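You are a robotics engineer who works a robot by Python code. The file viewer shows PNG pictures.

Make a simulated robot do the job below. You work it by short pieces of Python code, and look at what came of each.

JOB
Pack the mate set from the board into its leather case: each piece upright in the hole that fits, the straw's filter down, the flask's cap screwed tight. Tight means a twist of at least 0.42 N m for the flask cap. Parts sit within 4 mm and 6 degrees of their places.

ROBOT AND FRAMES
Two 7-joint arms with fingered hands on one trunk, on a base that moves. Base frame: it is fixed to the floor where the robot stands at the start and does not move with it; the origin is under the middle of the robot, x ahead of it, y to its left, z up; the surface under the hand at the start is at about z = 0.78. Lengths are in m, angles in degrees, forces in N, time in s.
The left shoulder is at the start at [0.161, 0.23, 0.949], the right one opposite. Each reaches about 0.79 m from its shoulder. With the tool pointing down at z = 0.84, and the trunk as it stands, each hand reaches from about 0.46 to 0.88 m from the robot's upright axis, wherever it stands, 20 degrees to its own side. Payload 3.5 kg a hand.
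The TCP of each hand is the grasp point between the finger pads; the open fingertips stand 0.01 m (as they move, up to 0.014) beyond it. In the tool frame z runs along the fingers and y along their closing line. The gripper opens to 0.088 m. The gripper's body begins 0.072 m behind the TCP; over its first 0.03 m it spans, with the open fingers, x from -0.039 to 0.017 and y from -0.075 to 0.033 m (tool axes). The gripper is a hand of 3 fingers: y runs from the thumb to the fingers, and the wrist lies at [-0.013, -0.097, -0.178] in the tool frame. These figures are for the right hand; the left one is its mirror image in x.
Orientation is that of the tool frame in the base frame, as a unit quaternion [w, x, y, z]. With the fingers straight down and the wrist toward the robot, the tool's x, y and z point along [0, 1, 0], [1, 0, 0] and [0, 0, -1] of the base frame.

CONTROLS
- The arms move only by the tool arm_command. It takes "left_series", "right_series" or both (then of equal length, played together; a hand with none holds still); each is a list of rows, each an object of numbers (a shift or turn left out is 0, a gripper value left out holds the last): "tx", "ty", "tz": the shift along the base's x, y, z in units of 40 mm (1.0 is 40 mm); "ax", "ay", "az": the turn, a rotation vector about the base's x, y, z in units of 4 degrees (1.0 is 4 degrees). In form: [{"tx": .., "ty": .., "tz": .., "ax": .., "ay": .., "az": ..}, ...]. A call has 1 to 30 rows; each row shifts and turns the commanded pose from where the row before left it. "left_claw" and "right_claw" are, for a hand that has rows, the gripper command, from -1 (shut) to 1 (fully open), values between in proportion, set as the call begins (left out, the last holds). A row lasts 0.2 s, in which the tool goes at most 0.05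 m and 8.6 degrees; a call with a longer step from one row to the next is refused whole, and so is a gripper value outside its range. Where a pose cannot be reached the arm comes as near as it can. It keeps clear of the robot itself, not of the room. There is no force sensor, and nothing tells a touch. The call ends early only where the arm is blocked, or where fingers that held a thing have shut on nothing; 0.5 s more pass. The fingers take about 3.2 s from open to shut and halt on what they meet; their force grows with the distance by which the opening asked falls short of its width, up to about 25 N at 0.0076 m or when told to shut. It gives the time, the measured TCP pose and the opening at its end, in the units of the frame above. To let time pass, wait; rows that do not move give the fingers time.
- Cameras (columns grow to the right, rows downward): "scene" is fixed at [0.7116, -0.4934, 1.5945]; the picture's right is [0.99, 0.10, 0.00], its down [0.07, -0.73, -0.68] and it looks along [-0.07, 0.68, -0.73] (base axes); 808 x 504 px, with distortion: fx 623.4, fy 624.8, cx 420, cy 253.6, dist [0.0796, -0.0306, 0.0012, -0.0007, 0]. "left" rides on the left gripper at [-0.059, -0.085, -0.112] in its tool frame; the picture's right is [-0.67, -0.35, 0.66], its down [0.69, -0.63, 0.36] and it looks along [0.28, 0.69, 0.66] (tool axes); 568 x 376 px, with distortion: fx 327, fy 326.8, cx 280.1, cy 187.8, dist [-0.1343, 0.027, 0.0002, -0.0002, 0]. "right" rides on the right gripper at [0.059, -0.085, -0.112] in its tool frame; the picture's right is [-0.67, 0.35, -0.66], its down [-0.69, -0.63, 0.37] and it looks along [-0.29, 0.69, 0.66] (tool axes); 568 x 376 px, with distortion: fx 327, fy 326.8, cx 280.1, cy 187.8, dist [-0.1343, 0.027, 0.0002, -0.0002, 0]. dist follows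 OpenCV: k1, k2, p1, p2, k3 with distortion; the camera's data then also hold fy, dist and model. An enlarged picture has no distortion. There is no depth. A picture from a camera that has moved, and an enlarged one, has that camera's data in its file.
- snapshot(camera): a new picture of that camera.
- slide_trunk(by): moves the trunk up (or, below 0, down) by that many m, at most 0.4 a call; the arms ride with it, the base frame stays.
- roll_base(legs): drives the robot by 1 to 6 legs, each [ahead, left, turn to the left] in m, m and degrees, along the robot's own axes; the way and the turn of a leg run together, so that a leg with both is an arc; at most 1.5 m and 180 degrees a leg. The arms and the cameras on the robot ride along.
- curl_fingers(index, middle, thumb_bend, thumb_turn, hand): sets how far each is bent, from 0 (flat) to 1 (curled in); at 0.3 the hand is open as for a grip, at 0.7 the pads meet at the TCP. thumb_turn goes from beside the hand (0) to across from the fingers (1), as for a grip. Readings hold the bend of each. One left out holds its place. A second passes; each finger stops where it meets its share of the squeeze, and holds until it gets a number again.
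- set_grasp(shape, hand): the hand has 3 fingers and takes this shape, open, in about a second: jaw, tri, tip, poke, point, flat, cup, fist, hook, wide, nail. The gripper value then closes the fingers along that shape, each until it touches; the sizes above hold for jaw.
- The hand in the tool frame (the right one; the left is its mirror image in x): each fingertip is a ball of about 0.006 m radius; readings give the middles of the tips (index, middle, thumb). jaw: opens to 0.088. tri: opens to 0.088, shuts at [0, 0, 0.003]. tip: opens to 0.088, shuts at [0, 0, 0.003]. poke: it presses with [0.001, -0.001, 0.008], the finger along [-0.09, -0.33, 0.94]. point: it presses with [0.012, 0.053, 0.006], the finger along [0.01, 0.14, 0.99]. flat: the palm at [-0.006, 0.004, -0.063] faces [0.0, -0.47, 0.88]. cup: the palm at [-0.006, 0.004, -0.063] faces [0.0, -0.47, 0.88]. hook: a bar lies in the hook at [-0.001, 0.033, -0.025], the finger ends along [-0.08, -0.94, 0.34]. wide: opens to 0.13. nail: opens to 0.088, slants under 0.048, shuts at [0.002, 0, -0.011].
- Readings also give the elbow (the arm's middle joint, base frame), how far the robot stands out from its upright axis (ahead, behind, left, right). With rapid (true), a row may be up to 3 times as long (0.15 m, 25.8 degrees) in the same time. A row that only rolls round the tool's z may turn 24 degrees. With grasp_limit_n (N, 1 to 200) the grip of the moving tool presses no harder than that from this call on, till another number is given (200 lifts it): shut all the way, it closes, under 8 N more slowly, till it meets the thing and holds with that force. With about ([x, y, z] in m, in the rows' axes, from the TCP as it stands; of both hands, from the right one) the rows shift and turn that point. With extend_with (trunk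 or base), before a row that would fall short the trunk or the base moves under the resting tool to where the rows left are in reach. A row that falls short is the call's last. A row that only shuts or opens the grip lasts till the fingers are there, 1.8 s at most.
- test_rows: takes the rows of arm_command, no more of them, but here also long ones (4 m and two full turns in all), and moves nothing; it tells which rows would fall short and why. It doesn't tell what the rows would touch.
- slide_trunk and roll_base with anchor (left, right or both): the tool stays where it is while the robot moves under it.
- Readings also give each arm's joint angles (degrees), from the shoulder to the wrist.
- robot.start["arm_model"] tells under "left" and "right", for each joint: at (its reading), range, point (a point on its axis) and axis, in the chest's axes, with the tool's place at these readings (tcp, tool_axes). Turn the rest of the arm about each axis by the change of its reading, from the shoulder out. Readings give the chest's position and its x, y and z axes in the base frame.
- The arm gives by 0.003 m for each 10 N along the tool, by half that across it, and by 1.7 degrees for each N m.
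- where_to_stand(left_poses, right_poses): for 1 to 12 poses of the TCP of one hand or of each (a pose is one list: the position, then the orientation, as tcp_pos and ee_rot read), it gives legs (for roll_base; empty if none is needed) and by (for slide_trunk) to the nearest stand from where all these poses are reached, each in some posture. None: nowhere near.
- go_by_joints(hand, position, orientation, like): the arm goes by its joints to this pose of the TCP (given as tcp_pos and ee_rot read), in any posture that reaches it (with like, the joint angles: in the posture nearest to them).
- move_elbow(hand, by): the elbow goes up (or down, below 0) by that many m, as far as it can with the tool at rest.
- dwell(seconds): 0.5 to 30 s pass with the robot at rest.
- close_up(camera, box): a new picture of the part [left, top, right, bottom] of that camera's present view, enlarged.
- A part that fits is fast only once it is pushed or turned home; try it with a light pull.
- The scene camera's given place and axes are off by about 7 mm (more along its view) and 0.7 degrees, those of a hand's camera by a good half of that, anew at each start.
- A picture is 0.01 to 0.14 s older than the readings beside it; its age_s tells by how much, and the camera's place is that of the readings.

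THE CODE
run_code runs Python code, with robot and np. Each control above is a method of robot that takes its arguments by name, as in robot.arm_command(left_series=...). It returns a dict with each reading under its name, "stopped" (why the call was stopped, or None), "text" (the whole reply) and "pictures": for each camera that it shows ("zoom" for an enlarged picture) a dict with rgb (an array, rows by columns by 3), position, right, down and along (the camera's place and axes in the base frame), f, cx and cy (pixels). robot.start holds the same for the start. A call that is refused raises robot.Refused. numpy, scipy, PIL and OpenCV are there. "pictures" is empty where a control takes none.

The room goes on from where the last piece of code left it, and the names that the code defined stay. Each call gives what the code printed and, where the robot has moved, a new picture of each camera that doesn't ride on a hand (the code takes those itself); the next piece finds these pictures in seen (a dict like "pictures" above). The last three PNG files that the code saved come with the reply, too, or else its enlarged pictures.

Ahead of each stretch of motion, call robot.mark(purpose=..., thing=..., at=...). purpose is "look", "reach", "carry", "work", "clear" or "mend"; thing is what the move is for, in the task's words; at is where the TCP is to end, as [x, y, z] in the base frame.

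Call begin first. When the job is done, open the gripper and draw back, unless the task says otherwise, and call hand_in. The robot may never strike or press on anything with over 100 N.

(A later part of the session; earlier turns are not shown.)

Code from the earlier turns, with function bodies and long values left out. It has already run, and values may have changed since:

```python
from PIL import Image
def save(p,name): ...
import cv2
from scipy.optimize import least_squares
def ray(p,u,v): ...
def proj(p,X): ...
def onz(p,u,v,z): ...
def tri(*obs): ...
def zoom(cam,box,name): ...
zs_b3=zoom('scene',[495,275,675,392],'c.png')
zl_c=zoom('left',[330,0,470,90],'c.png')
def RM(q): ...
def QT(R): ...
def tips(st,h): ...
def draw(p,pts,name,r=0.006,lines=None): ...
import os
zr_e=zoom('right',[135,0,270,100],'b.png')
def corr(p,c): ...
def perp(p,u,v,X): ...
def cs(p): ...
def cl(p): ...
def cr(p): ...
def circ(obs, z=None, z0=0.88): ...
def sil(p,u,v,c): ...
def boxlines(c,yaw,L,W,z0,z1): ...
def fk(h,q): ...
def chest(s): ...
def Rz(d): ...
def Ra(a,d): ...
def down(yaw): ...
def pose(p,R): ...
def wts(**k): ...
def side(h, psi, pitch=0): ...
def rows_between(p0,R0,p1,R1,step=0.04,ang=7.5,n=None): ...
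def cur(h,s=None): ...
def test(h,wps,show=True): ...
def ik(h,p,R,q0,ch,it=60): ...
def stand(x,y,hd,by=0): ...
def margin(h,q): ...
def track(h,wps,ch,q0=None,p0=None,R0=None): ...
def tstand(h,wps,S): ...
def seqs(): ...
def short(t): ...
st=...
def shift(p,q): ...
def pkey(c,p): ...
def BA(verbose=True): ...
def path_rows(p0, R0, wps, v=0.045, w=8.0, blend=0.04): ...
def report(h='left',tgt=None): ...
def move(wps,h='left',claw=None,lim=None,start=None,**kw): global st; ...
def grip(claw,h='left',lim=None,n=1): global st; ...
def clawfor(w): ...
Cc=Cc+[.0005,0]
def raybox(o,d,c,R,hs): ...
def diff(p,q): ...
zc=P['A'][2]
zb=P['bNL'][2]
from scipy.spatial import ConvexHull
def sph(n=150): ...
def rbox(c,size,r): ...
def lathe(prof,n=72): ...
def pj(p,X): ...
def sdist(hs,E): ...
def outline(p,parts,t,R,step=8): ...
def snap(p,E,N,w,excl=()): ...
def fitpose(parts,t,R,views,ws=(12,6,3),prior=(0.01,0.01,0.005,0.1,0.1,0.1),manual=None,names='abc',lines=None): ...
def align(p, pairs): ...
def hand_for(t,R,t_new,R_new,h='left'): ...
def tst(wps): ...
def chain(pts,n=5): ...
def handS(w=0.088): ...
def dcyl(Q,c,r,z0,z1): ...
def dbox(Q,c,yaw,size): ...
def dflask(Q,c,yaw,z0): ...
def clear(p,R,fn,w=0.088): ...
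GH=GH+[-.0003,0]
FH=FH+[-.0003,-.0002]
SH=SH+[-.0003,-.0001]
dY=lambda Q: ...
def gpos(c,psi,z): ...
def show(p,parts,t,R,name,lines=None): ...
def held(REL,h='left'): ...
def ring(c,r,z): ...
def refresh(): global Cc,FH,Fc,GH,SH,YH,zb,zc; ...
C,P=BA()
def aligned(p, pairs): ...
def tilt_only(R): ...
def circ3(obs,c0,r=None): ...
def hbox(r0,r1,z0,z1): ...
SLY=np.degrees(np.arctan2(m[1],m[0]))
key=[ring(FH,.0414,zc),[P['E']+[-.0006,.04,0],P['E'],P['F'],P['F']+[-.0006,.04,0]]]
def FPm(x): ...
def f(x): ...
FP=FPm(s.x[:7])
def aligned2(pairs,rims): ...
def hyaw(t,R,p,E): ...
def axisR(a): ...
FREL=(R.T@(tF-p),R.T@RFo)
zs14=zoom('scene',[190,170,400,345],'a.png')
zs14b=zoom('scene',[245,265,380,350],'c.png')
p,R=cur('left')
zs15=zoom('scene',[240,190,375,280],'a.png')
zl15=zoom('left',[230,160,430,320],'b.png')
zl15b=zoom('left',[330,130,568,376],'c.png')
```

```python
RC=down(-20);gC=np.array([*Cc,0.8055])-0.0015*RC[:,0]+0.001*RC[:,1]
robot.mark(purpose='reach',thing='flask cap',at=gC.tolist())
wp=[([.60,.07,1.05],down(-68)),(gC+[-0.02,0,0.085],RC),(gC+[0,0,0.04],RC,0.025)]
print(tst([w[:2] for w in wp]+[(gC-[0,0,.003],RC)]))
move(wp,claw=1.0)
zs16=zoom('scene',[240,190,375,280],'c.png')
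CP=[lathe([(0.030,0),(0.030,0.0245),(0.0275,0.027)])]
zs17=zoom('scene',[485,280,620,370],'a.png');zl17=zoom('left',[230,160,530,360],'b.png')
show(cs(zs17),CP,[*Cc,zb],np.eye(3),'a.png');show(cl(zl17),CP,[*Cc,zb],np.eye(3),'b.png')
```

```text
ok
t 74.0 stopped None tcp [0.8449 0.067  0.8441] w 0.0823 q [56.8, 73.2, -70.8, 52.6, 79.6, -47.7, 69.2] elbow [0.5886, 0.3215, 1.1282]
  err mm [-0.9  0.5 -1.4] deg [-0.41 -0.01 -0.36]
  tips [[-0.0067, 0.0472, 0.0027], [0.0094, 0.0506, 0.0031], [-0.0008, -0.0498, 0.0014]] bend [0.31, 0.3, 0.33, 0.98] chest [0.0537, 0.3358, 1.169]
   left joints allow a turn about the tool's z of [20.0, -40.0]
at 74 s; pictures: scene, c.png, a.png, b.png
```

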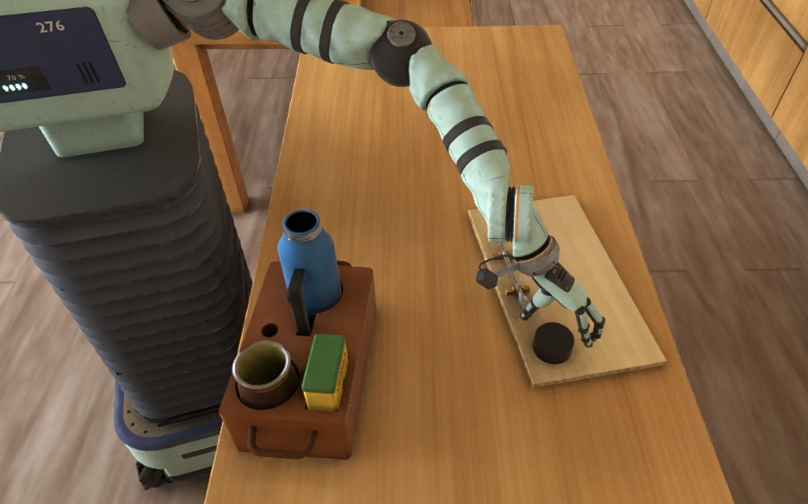

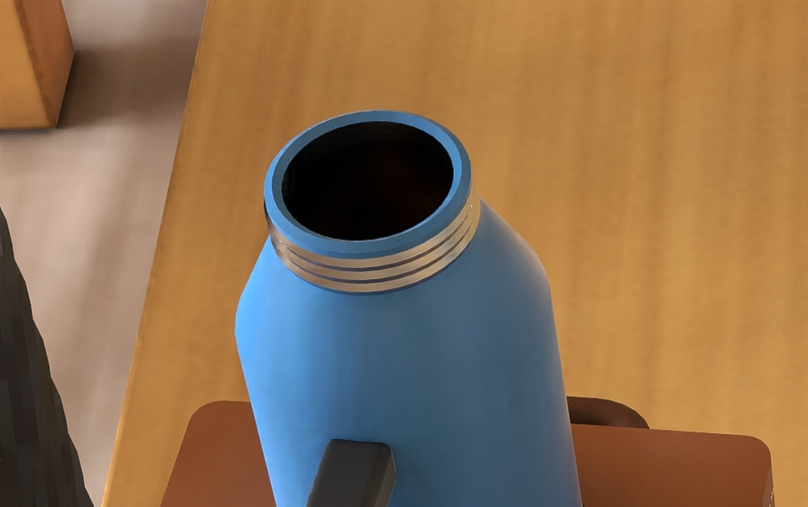

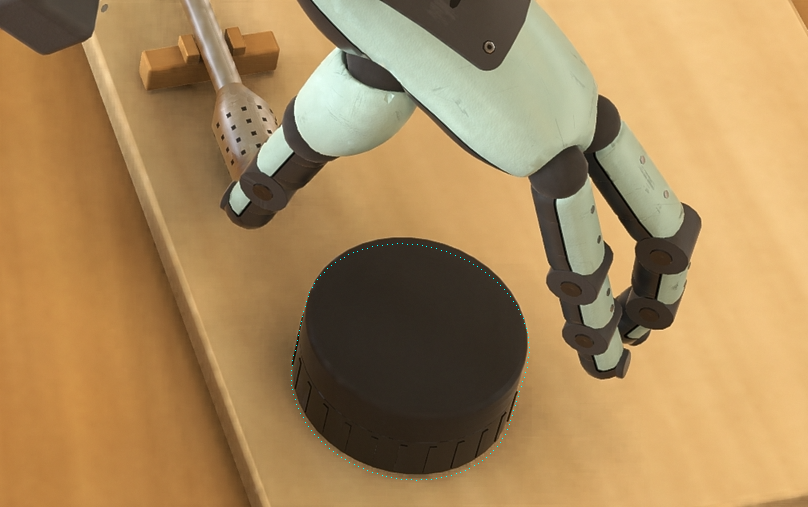

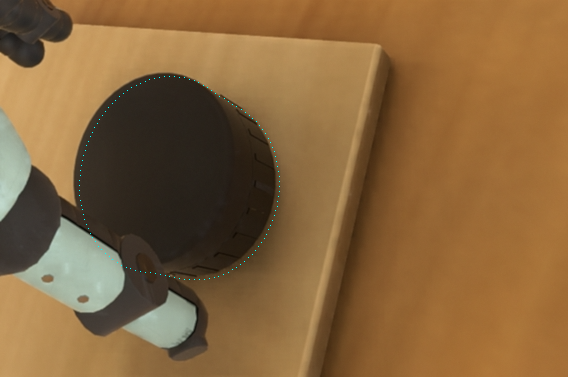

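```python
CP=[lathe([(0.027,0),(0.030,0.0025),(0.030,0.0265),(0.0275,0.029)])]
tC,RCo=fitpose(CP,[*Cc,zb],np.eye(3),[(cs(zs17),[]),(cl(zl17),[(0,185,200,377)])],ws=(5,3),prior=(.01,.01,.003,.001,.001,.001))
NK=circ3([(cs(zs16),[(378,121),(420,129),(448,152),(454,175),(442,207),(405,232),(358,241),(315,231),(288,208),(282,187),(297,153),(333,130)]),(cl(zl15),[(270,139),(305,150),(327,178),(333,215),(322,260),(292,298),(250,315),(215,303),(194,272),(190,235),(203,188),(232,153)])],[*FH,1.023]);print(NK)
gC=np.array([*tC[:2],0.808])-0.0015*RC[:,0]+0.001*RC[:,1]
move([(gC,RC,0.015)])
grip(-1,lim=15)
zs17=zoom('scene',[485,295,620,385],'a.png');zl17=zoom('left',[200,120,500,350],'b.png');os.remove('c.png')
show(cs(zs17),CP,tC,np.eye(3),'a.png');show(cl(zl17),CP,tC,np.eye(3),'b.png')
```

```text
fit [0.8451 0.0677 0.7911] rot [ 0.02 -0.01  0.  ] axis [-0.0002 -0.0003  1.    ] n [91, 59] med px 0.6
(array([0.4851, 0.0724, 1.0207]), array([ 0.12, -0.83]), np.float64(0.0199), np.float64(0.00025))
t 75.6 stopped None tcp [0.8458 0.0662 0.8095] w 0.0823 q [55.1, 67.6, -70.7, 45.0, 78.8, -44.4, 66.4] elbow [0.5804, 0.3063, 1.1067]
  err mm [0.3 0.3 1.5] deg [0.28 0.2  0.21]
  tips [[-0.0067, 0.0472, 0.0027], [0.0094, 0.0506, 0.0031], [-0.0008, -0.0498, 0.0014]] bend [0.31, 0.3, 0.33, 0.98] chest [0.0536, 0.3358, 1.169]
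   left joints allow a turn about the tool's z of [10.0, -30.0]
t 77.5 stopped None tcp [0.846  0.0663 0.8095] w 0.0554 q [55.1, 67.6, -70.7, 45.1, 78.7, -44.4, 66.5] elbow [0.5804, 0.3063, 1.1067]
  tips [[-0.0053, 0.038, 0.0054], [0.009, 0.0356, 0.0027], [-0.0008, -0.0281, 0.0017]] bend [0.39, 0.43, 0.52, 1.0] chest [0.0537, 0.3357, 1.169]
   left joints allow a turn about the tool's z of [10.0, -30.0]
at 77 s; pictures: scene, a.png, b.png
```

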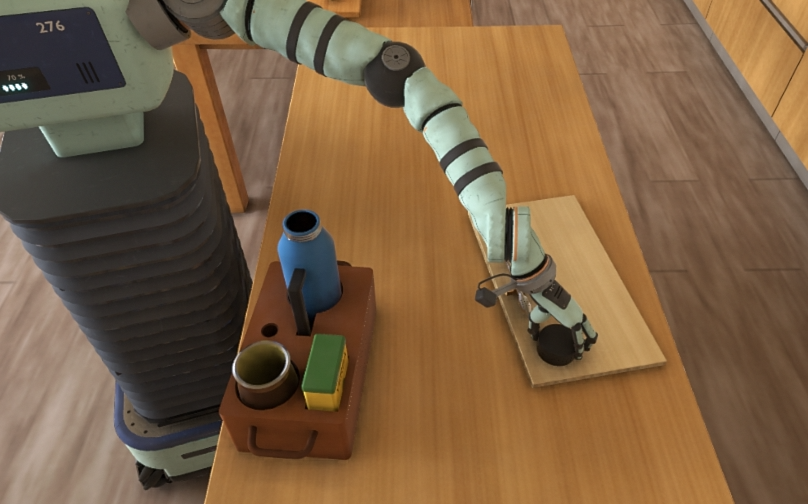

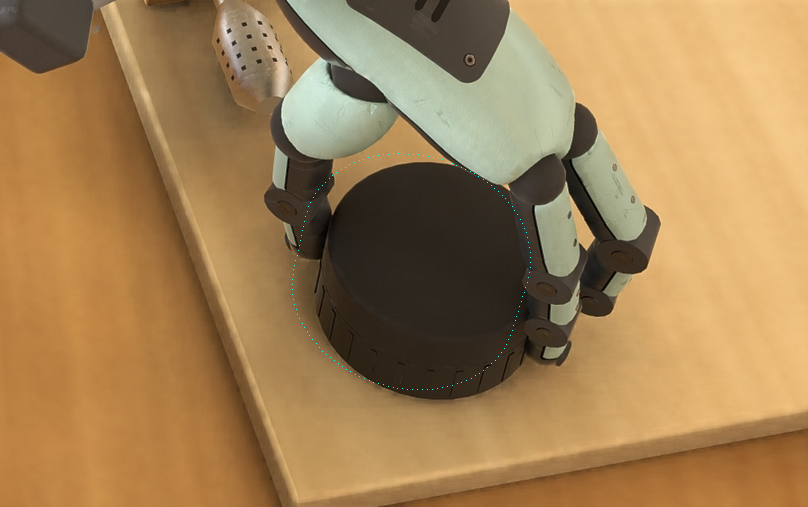

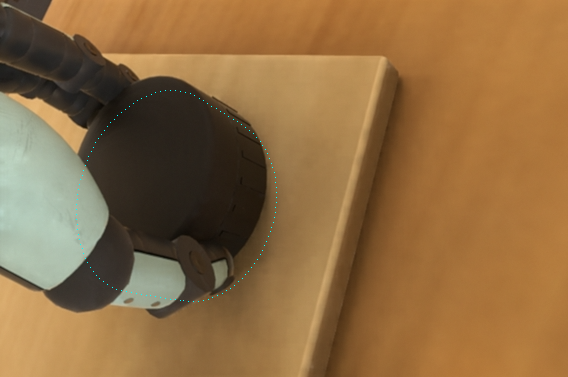

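```python
manC=[(110,100),(135,82),(165,77),(210,95),(250,125),(266,165),(262,205),(240,248),(88,130)]
tC,RCo=fitpose(CP,tC+0.005*RC[:,1],np.eye(3),[(cs(zs17),[(460,0,808,365),(0,0,335,260)]),(cl(zl17),[(0,135,235,377),(0,0,135,135)])],ws=(3,),prior=(.01,.01,.002,.05,.05,.001),manual=[[(360,178),(420,162),(316,290),(335,348),(385,387),(445,399),(500,386)],manC[2:8]])
p,R=cur('left');RCo=tilt_only(RCo);CREL=(R.T@(tC-p),R.T@RCo);print(CREL[0])
NC=NK[0]
tp,tR=hand_for(tC,RCo,NC+[0,0,0.010],Rz(6))
print(tst([(tp,tR)]+[(NC+Rz(-15*k)@(tp-NC)-[0,0,.03],Rz(-15*k)@tR) for k in range(0,13)]))
robot.mark(purpose='carry',thing='flask cap',at=(tp-[0,0,0.028]).tolist())
move([(p+[-0.005,0,0.06],R,0.03),([.62,.07,1.075],tR),(tp+[0.005,0,0.025],tR),(tp,tR,0.015)])
NP=[lathe([(0.0245,-0.0153),(0.0245,-0.0018),(0.023,0)])]
zs18=zoom('scene',[235,175,370,265],'a.png');zl18=zoom('left',[250,150,490,320],'b.png')
nk=[ring(NC,.0245,NC[2]-0.0153)]
show(cs(zs18),CP,*held(CREL),'a.png',nk);show(cl(zl18),CP,*held(CREL),'b.png',nk)
```

```text
fit [0.8514 0.0651 0.7915] rot [ 0.27 -1.95 -0.  ] axis [-0.0339 -0.0047  0.9994] n [55, 33] med px 0.2
[0.0006 0.0056 0.018 ]
row 14: joint 5 at its end; 0.001 m and 6.0
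t 81.0 stopped None tcp [0.4805 0.0741 1.0489] w 0.0547 q [93.4, 85.2, -75.6, 134.3, 118.4, -126.9, 166.6] elbow [0.5818, 0.33, 1.2586]
  err mm [0.3 0.9 0. ] deg [-0.04 -0.14 -0.1 ]
  tips [[-0.0053, 0.038, 0.0054], [0.0091, 0.0349, 0.0037], [0.0006, -0.0279, 0.0017]] bend [0.39, 0.43, 0.53, 1.0] chest [0.0524, 0.3342, 1.1692]
   left joints allow a turn about the tool's z of [160.0, 0.0]
at 81 s; pictures: scene, a.png, b.png
```

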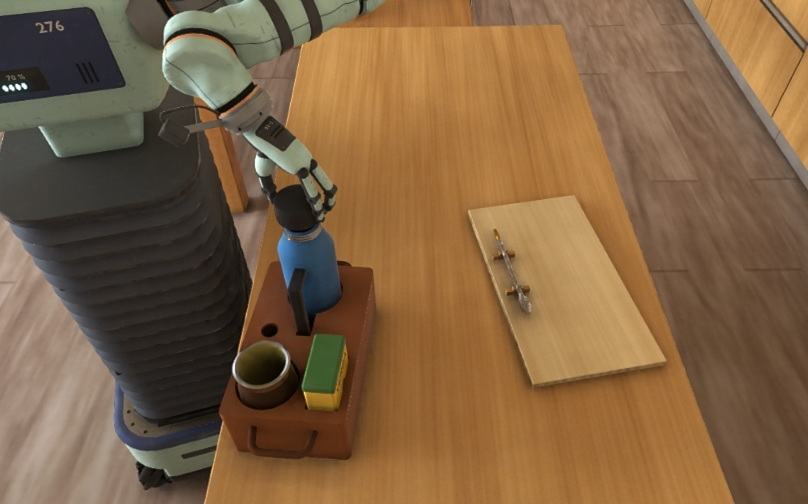

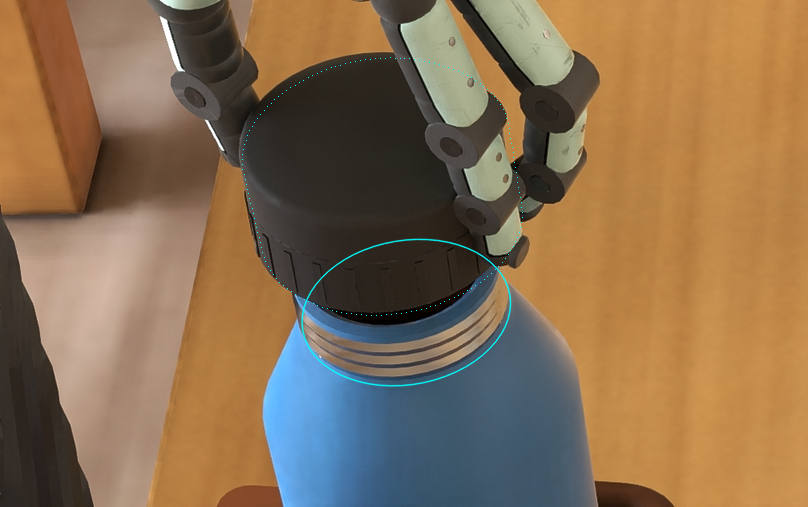

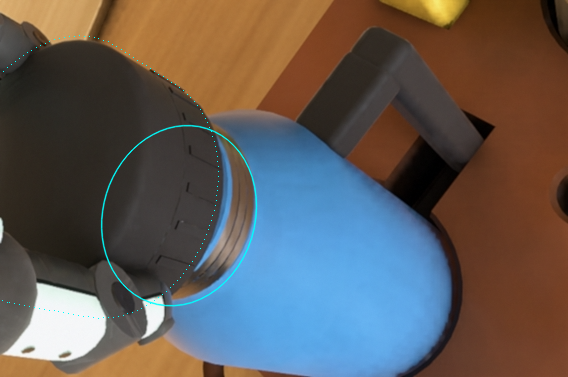

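```python
def CPm(x): 
    r,z0,z1,c=x
    return [lathe([(r-0.0005,z0),(r,z0+.0005)]+[(r-c+c*np.cos(a),z1-c+c*np.sin(a)) for a in np.linspace(0,np.pi/2,4)])]
x=np.array([.03,.002,.03,.003,Cc[0],Cc[1]]);vs=[cs(zs_b3),cl(zl_c),cr(zr_e)]
for w in (5,3):
    Es=[snap(p,*outline(p,CPm(x[:4]),np.array([x[4],x[5],zb]),np.eye(3),5),w,[(185,100,290,175)] if i==2 else []) for i,p in enumerate(vs)]
    def f(y): return np.concatenate([sdist([ConvexHull(pj(p,CPm(y[:4])[0]+[y[4],y[5],zb])+(y[4+2*i:6+2*i]*1000 if i else 0))],E) for i,(p,E) in enumerate(zip(vs,Es))]+[y[6:]*1000*3])
    s=least_squares(f,list(x)+[0]*4,loss='soft_l1',x_scale=.001,max_nfev=15);x=s.x[:6]
print(s.x,np.median(np.abs(s.fun)))
CP=CPm([x[0],0,x[2]-x[1],x[3]]);CH=x[2]-x[1]
t_,R_=held(CREL)
tC,RCo=fitpose(CP,t_+[0,0,0.001],R_,[(cs(zs18),[(395,0,808,275),(0,0,265,170),(325,290,475,340)]),(cl(zl18),[(0,255,175,377),(0,0,55,255)])],ws=(5,3),prior=(.01,.01,.003,.1,.1,.001),lines=nk);print(NC)
# knurl edge and lowest thread ring as circles
print('thread low edge',circ3([(cs(zs18),[(305,330),(320,357),(350,373),(385,379),(430,374),(470,355),(498,328),(508,300)]),(cl(zl18),[(222,133),(245,163),(255,200),(249,240),(228,275),(198,296)])],NC-[0,0,.015],.0245))
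```

```text
[ 0.0296  0.0014  0.0306  0.0044  0.845   0.0684 -0.0026 -0.0011 -0.0008
  0.0006] 0.18426467002648206
fit [0.4844 0.0729 1.0312] rot [-1.72 -0.41  5.9 ] axis [-0.0088  0.0296  0.9995] n [25, 46] med px 0.34
[0.4851 0.0724 1.0207]
thread low edge (array([0.4855, 0.0719, 1.0071]), array([-3.47,  1.6 ]), 0.0245, np.float64(0.00024))
at 81 s; pictures: a.png, b.png
```

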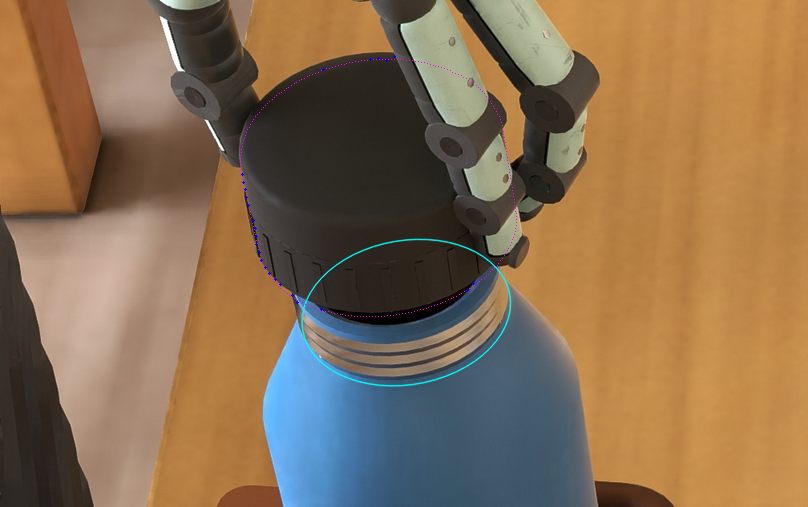

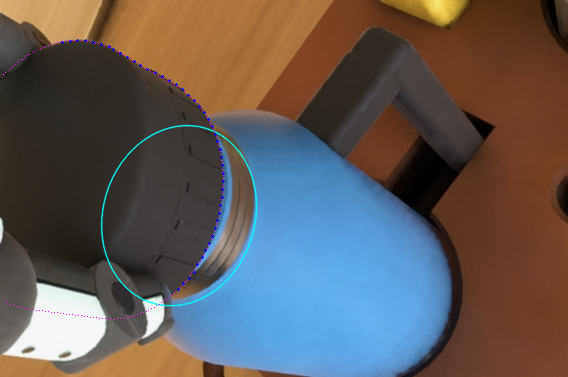

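```python
def bright(p,name,g=0.5,box=None,k=1):
    im=np.array(p['rgb']).astype(float);im=(255*(im/255)**g).astype('uint8')
    if box: im=im[box[1]:box[3],box[0]:box[2]]
    if k!=1: im=cv2.resize(im,None,fx=k,fy=k,interpolation=cv2.INTER_CUBIC)
    Image.fromarray(im).save(name)
bright(zs18,'a.png',0.5,[200,30,560,400],2)
zl18b=zoom('left',[230,155,380,310],'b.png');bright(zl18b,'b.png',0.6,None,2)
```

```text
at 81 s; pictures: a.png, b.png
```

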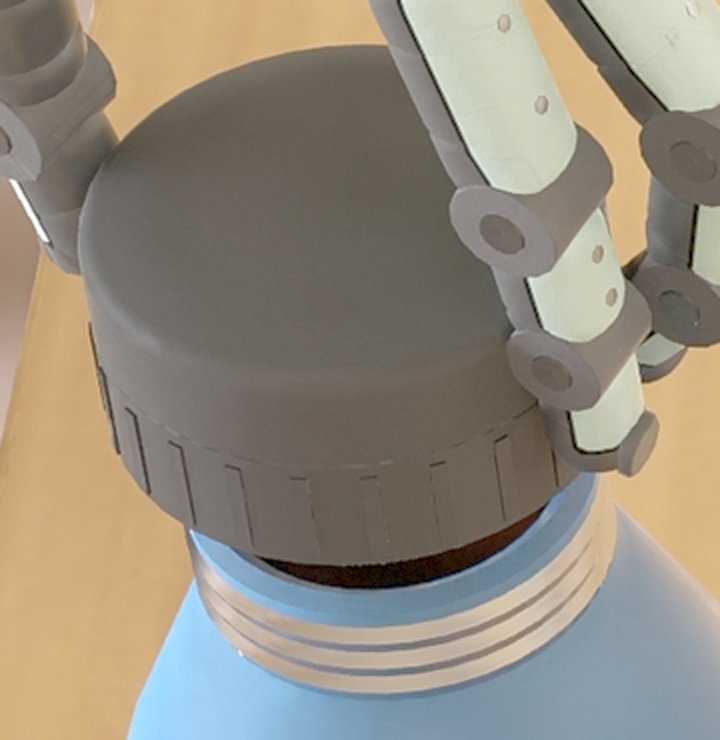

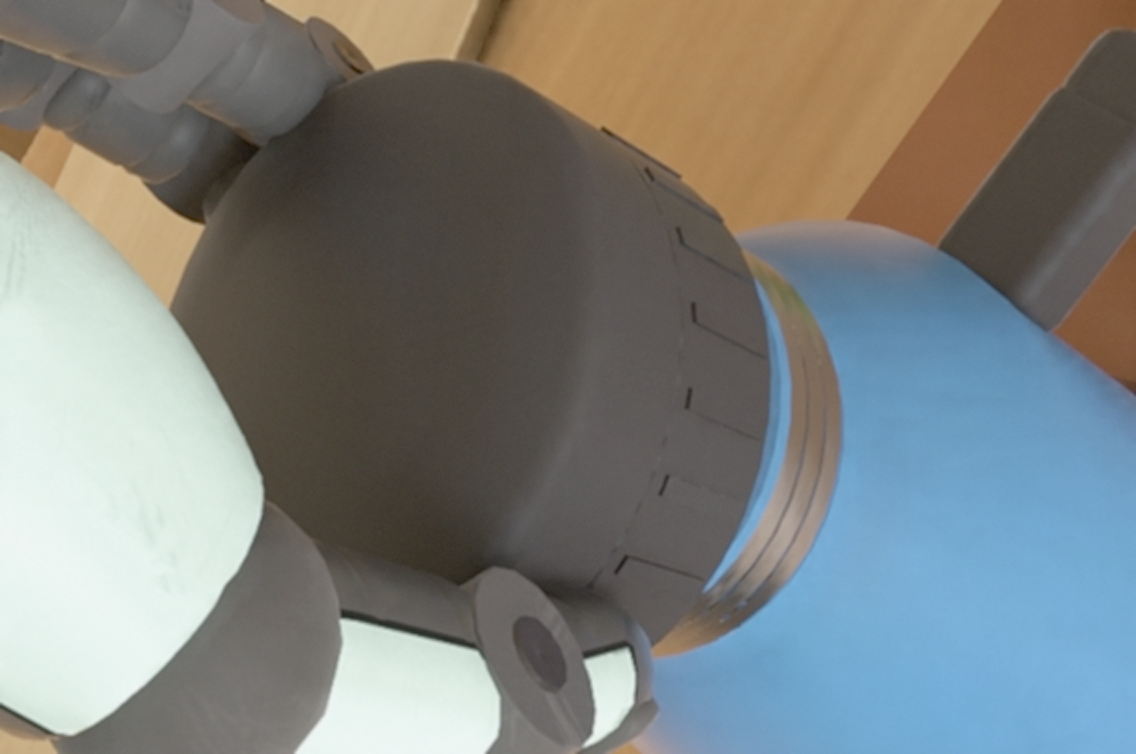

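```python
cv_s=lambda L:[(200+(u+.5)/2-.5,30+(v+.5)/2-.5) for u,v in L];cv_l=lambda L:[((u+.5)/2-.5,(v+.5)/2-.5) for u,v in L]
rs=cv_s([(131,410),(177,445),(234,467),(299,478),(369,477),(438,462),(502,438)]);rl=cv_l([(621,565),(664,485),(688,398),(694,312),(681,236),(650,175),(608,132)])
ss=cv_s([(125,138),(180,93),(250,61),(310,48),(370,44),(79,250),(87,305),(165,513),(225,545),(290,563),(360,566),(430,557),(500,532),(560,492)])
sl=cv_l([(380,70),(440,59),(500,73),(560,108),(175,300),(200,235),(735,240),(762,305),(770,390),(755,485),(720,565),(670,630)])
thr_s=cv_s([(200,595),(240,654),(300,685),(370,694),(440,687),(510,660),(570,617),(607,570)]);thr_l=cv_l([(770,268),(812,318),(838,385),(840,460),(815,540),(770,600),(720,638),(670,656)])
print('thread',circ([(cs(zs18),thr_s),(cl(zl18b),thr_l)],z0=1.007))
for k in (-5,-4,-3,-2,-1):
    def f(x):
        t=x[:3];R=axisR([x[3],x[4],1]);out=[]
        for p,L,k0,S_ in((cs(zs18),rs,0,ss),(cl(zl18b),rl,k,sl)):
            a=x[5]+np.radians(15)*(np.arange(7)+k0);X=np.stack([x[6]*np.cos(a),x[6]*np.sin(a),np.full(7,x[7])],1)@R.T+t
            out+=[(pj(p,X)-np.array(L)).ravel(),sdist([ConvexHull(pj(p,CPm([x[8],0,x[9],0.004])[0]@R.T+t))],np.array(S_))]
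        return np.concatenate(out+[[(x[9]-.030)/.0005]])
    s=least_squares(f,list(tC)+[0,0,np.radians(-115),.03,.014,.0296,.03],x_scale=.001);print(k,round(s.cost,1),s.x)
```

```text
thread (array([0.4847, 0.0712, 0.0246, 1.0096]), 0.00025)
-5 1628.4 [ 0.4778  0.0619  1.0333  0.2034  0.3783 -2.0407  0.0273  0.0114  0.0259
  0.0383]
-4 468.4 [ 0.48    0.0677  1.0319  0.1167  0.1745 -2.1678  0.0285  0.0134  0.0271
  0.0342]
-3 65.2 [ 0.4828  0.0733  1.0319  0.0371  0.0192 -2.3129  0.0297  0.0138  0.0294
  0.0294]
-2 873.8 [ 0.4854  0.0768  1.0326 -0.0086 -0.0108 -2.4716  0.0304  0.0103  0.0324
  0.0248]
-1 2927.5 [ 0.4874  0.0796  1.033  -0.0291 -0.009  -2.636   0.0307  0.0057  0.0353
  0.0211]
at 81 s; pictures: none, as the robot has not moved
```

```python
tC=np.array([0.4832,0.0732,1.0317]);RCo=axisR([0.025,0.021,1]);p,R=cur('left');CREL=(R.T@(tC-p),R.T@RCo)
NC=np.array([0.4850,0.0717,1.0218])
a=hand_for(tC,RCo,NC+[0,0,0.002],np.eye(3));move([a+(0.005,)])
zs19=zoom('scene',[235,175,370,265],'a.png');zl19=zoom('left',[230,155,380,310],'b.png')
bright(zs19,'a.png',0.5,[200,30,560,400],2);bright(zl19,'b.png',0.6,None,2);print(held(CREL)[0],held(CREL)[1][:,2])
```

```text
t 82.8 stopped None tcp [0.4808 0.0728 1.041 ] w 0.0536 q [93.3, 83.4, -77.4, 133.8, 117.7, -128.7, 168.2] elbow [0.5797, 0.3207, 1.2566]
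  err mm [-1.1  0.6  0.1] deg [-0.02 -0.26  0.07]
  tips [[-0.0053, 0.038, 0.0054], [0.0088, 0.0358, 0.0035], [0.0, -0.0275, 0.0024]] bend [0.4, 0.43, 0.54, 1.0] chest [0.0524, 0.3342, 1.1692]
   left joints allow a turn about the tool's z of [160.0, 0.0]
[0.484  0.0723 1.0239] [-0.0046  0.0004  1.    ]
at 83 s; pictures: scene, a.png, b.png
```

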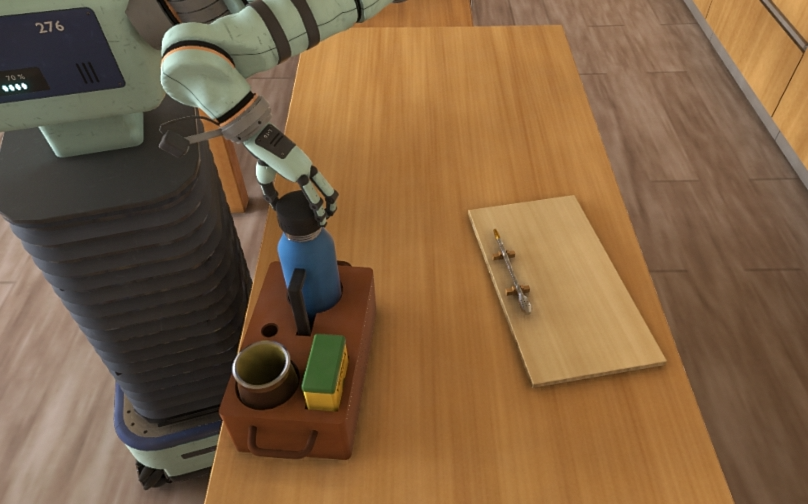

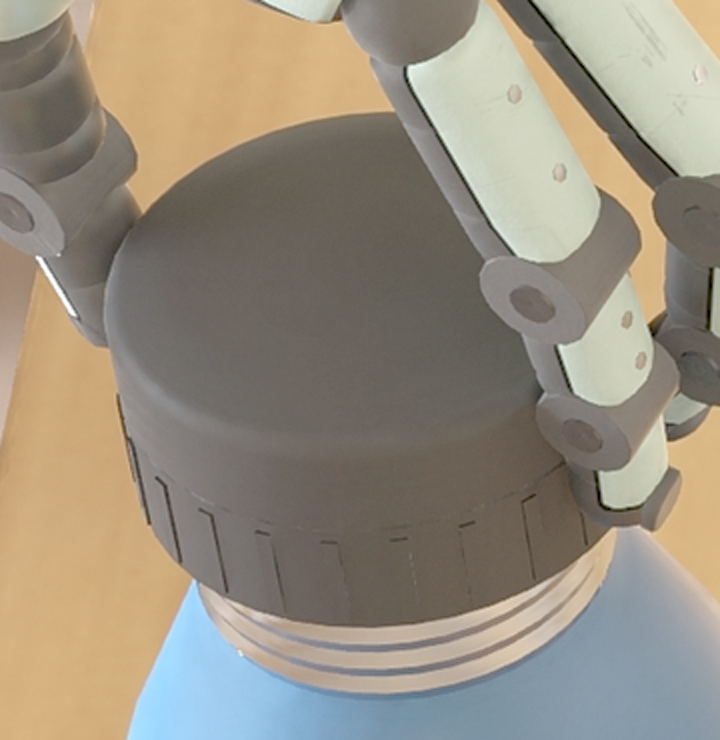

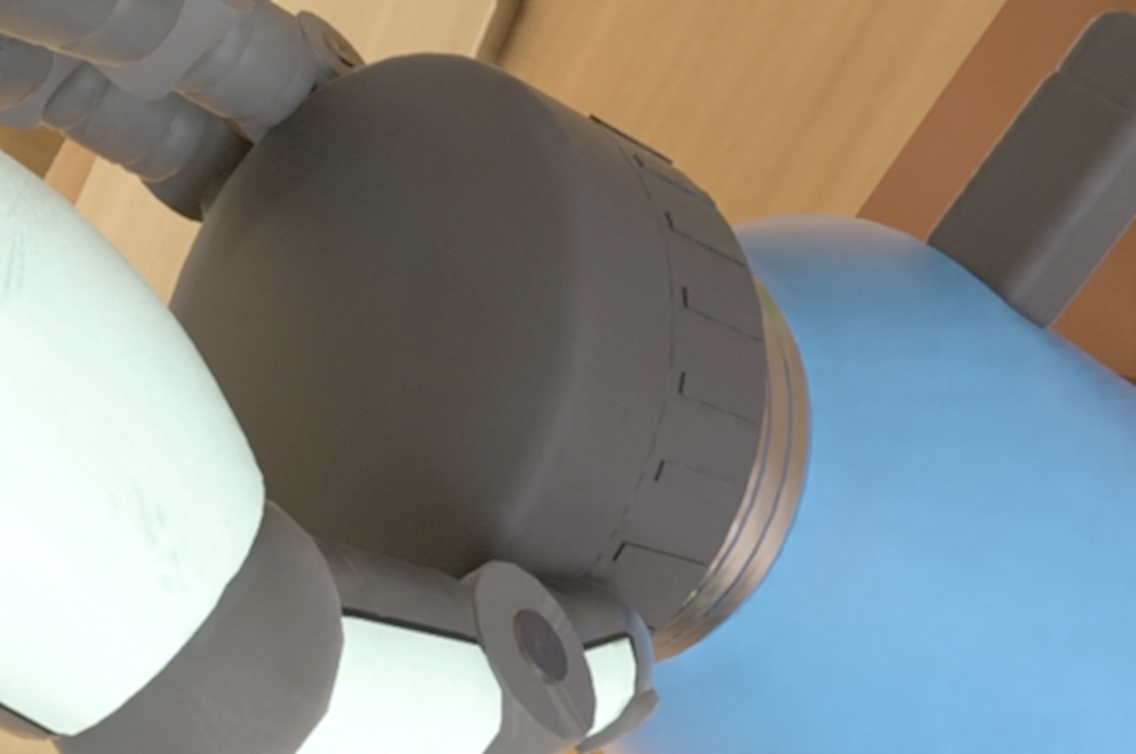

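```python
def capfit(ps,pl,rs,rl,ss,sl,k,t0):
    def f(x):
        t=x[:3];R=axisR([x[3],x[4],1]);out=[]
        for p,L,k0,S_ in((ps,rs,0,ss),(pl,rl,k,sl)):
            a=x[5]+np.radians(15)*(np.arange(len(L))+k0);X=np.stack([x[6]*np.cos(a),x[6]*np.sin(a),np.full(len(L),x[7])],1)@R.T+t
            out+=[(pj(p,X)-np.array(L)).ravel(),sdist([ConvexHull(pj(p,CPm([x[8],0,x[9],0.004])[0]@R.T+t))],np.array(S_))]
        return np.concatenate(out+[[(x[9]-.030)/.0005]])
    s=least_squares(f,list(t0)+[0,0,-2.3,.03,.014,.0296,.03],x_scale=.001);print(round(s.cost,1),s.x);return s.x
x=capfit(cs(zs19),cl(zl19),cv_s([(161,478),(206,511),(263,532),(329,541),(398,540),(467,523),(531,498)]),cv_l([(619,552),(660,470),(682,382),(685,297),(670,221),(639,162),(596,119)]),
 cv_s([(150,205),(205,162),(275,129),(335,116),(390,112),(105,315),(115,380),(195,578),(255,608),(320,624),(390,626),(460,614),(530,587),(590,543)]),
 cv_l([(375,63),(435,52),(495,66),(555,100),(172,300),(198,235),(728,225),(758,295),(766,380),(752,470),(720,550),(665,622)]),-3,held(CREL)[0])
print('thread',circ([(cs(zs19),thr_s),(cl(zl19),cv_l([(770,296),(797,345),(810,410),(806,475),(782,545),(745,600),(700,640),(665,657)]))],z0=1.007))
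```

```text
48.9 [ 0.4856  0.0712  1.0242  0.0085  0.0352 -2.3019  0.0298  0.0134  0.0297
  0.029 ]
thread (array([0.4847, 0.0713, 0.0245, 1.0093]), 0.00022)
at 83 s; pictures: none, as the robot has not moved
```

```python
tC=x[:3].copy();RCo=axisR([0.005,0.025,1]);p,R=cur('left');CREL=(R.T@(tC-p),R.T@RCo)
NC=np.array([0.4850,0.0714,1.0225])
a=hand_for(tC,RCo,[*NC[:2],1.022],np.eye(3));b=hand_for(tC,RCo,[*NC[:2],1.0115],np.eye(3));move([a+(0.003,),b+(0.003,)])
def capview():
    global zs19,zl19
    zs19=zoom('scene',[235,175,370,265],'a.png');zl19=zoom('left',[230,155,380,310],'b.png')
    bright(zs19,'a.png',0.5,[200,70,600,440],2);bright(zl19,'b.png',0.6,None,2);print(held(CREL)[0],held(CREL)[1][:,2])
capview()
```

```text
t 84.2 stopped None tcp [0.4787 0.0727 1.0302] w 0.0535 q [92.6, 82.0, -78.7, 133.2, 117.0, -129.0, 168.8] elbow [0.5811, 0.3138, 1.2529]
  err mm [-1.4  0.1  1.9] deg [-0.14  0.13  0.07]
  tips [[-0.0053, 0.038, 0.0054], [0.0099, 0.036, 0.0027], [0.0, -0.0275, 0.0024]] bend [0.4, 0.43, 0.54, 1.0] chest [0.0512, 0.3349, 1.1681]
   left joints allow a turn about the tool's z of [160.0, 0.0]
[0.4836 0.0715 1.0134] [0.0023 0.0025 1.    ]
at 84 s; pictures: scene, a.png, b.png
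```

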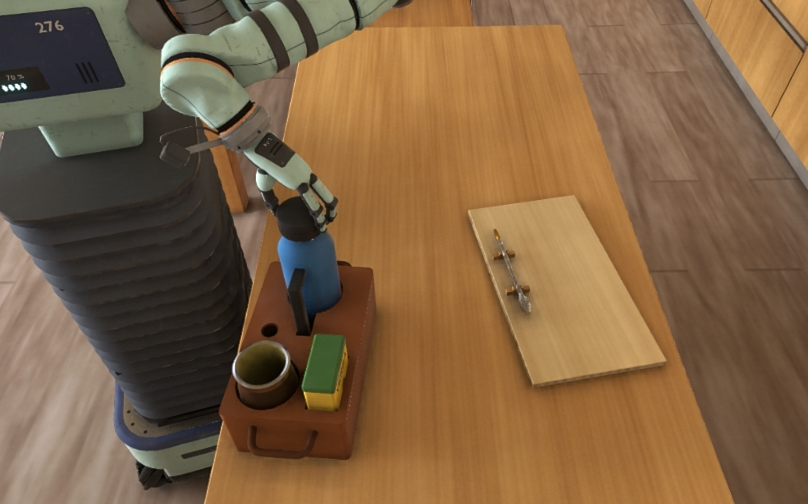

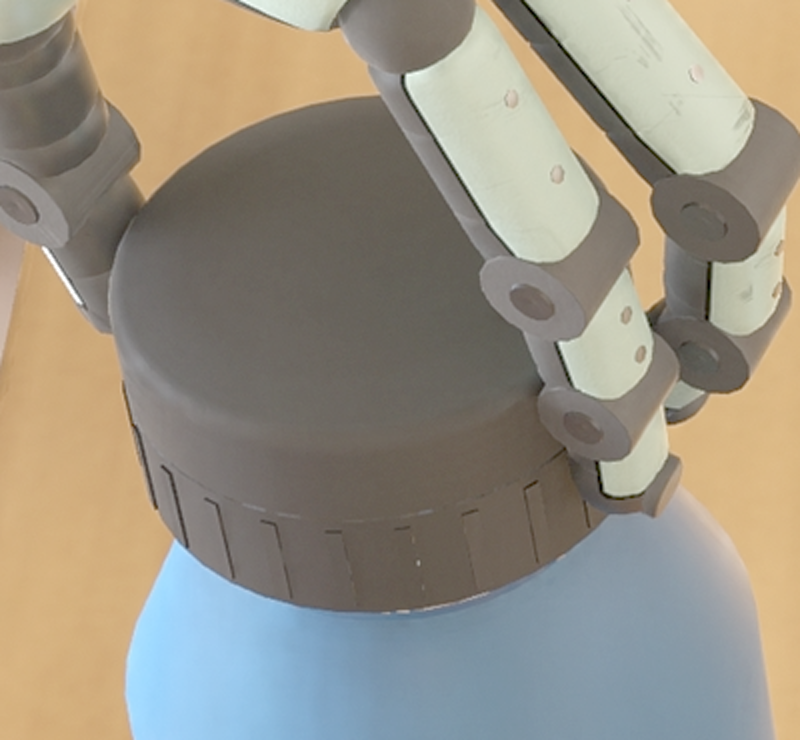

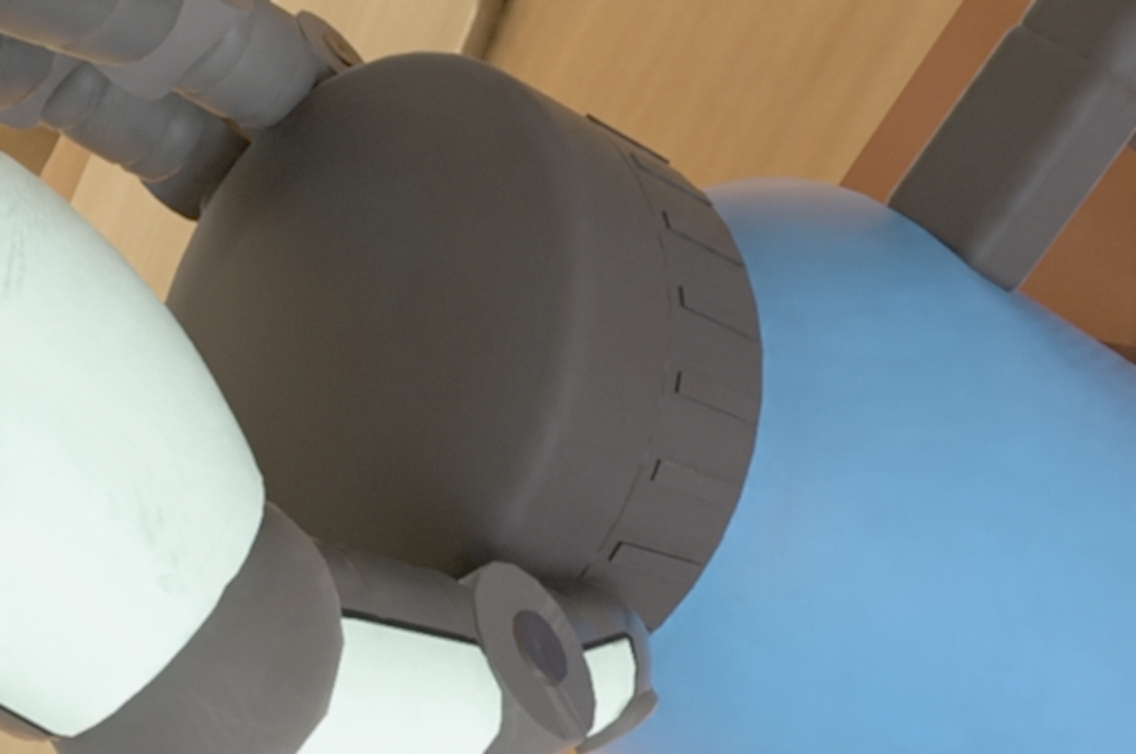

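```python
def yaw_of(R): return np.degrees(np.arctan2(R[1,1],R[0,1]))
def turn(deg,dz=0,about=None,step=8,pre=None,claw=None,lim=None):
    global st
    p,R=cur('left');n=int(np.ceil(abs(deg)/step))
    rows=(pre or [])+[{'az':deg/n/4,'tz':dz/n/0.04} for _ in range(n)]
    a=dict(left_series=rows)
    if about is not None: a['about']=[float(about[0]-p[0]),float(about[1]-p[1]),0.0]
    if claw is not None: a['left_claw']=claw
    if lim is not None: a['grasp_limit_n']=lim
    st=robot.arm_command(**a);report()
    d=(yaw_of(cur('left')[1])-yaw_of(R)-deg+180)%360-180
    print('  yaw',round(yaw_of(cur('left')[1]),2),'lag',round(d,2))
def caseview(name='c.png'):
    z=zoom('scene',[215,250,400,430],name);draw(cs(z),[],name,lines=key+[[P[k] for k in 'ABCDA'],ring(SH,.0124,zc),ring(GH,.0416,zc)]);return z
robot.mark(purpose='work',thing='flask cap',at=[float(NC[0]),float(NC[1]),1.027])
turn(-48,-0.0006,about=held(CREL)[0],pre=[{'tz':-0.0012/0.04}])
capview();caseview();
```

```text
t 86.1 stopped None tcp [0.4825 0.0755 1.0298] w 0.0533 q [72.5, 99.0, -60.9, 138.9, 88.8, -82.7, 96.2] elbow [0.5807, 0.4091, 1.2489]
  tips [[-0.0041, 0.0384, 0.0059], [0.0111, 0.0351, 0.0028], [0.0, -0.0275, 0.0024]] bend [0.4, 0.43, 0.53, 1.0] chest [0.0515, 0.3363, 1.1688]
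   left joints allow a turn about the tool's z of [120.0, -50.0]
  yaw -61.5 lag 0.23
[0.485  0.0711 1.013 ] [-0.0029 -0.0033  1.    ]
at 86 s; pictures: scene, a.png, b.png, c.png
```

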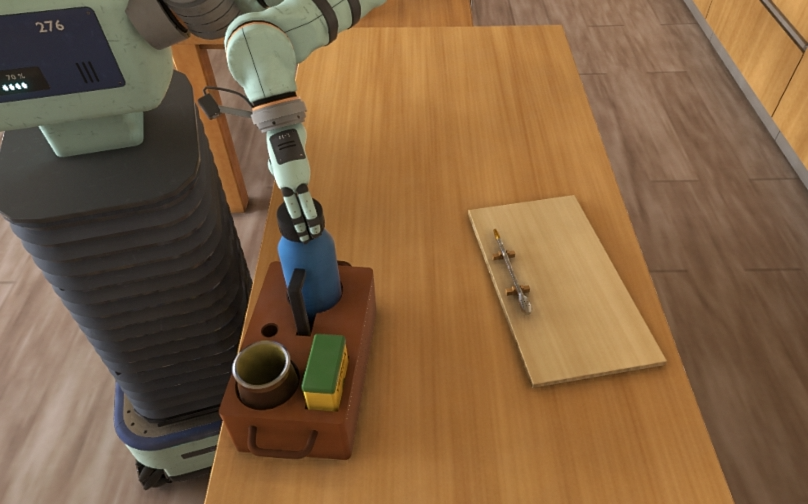

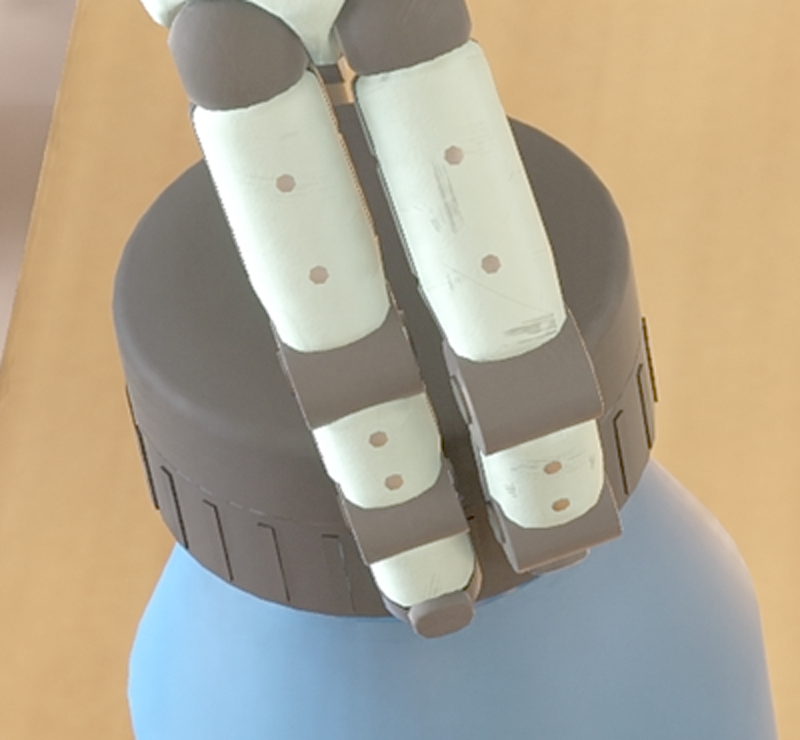

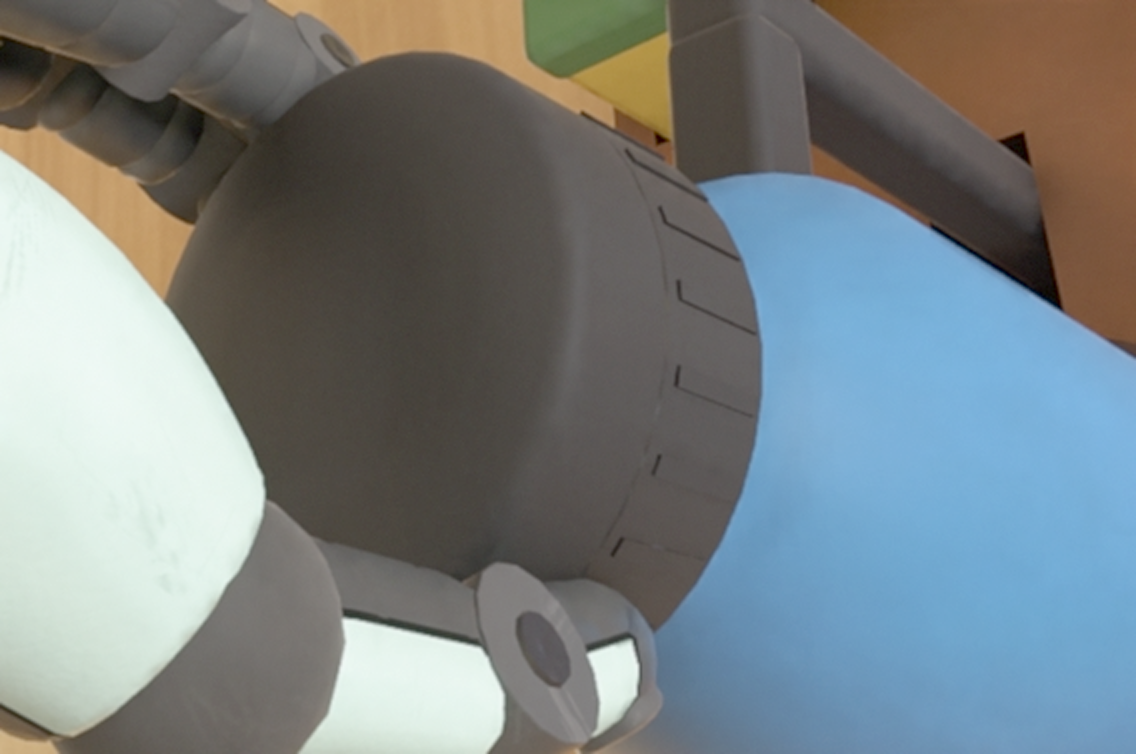

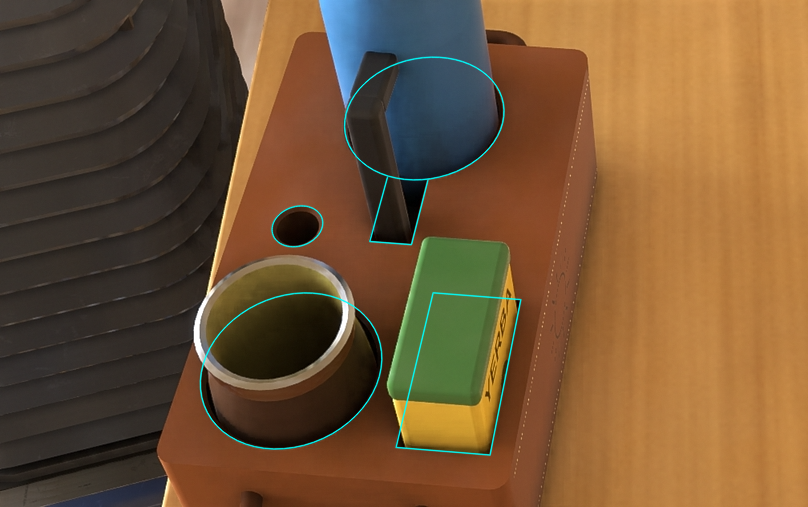

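```python
turn(-112,-0.0005,about=held(CREL)[0])
capview();caseview();
```

```text
t 89.2 stopped None tcp [0.491  0.0698 1.0269] w 0.0544 q [67.2, 88.3, -56.2, 101.4, 160.7, -95.0, -52.1] elbow [0.5933, 0.3657, 1.2103]
  tips [[-0.0053, 0.038, 0.0049], [0.009, 0.0366, 0.0024], [0.0013, -0.0276, 0.0019]] bend [0.4, 0.43, 0.52, 1.0] chest [0.0515, 0.3347, 1.1683]
   left joints allow a turn about the tool's z of [10.0, -160.0]
  yaw -173.66 lag -0.16
[0.4861 0.0693 1.0101] [-0.0046 -0.0029  1.    ]
at 89 s; pictures: scene, a.png, b.png, c.png
```

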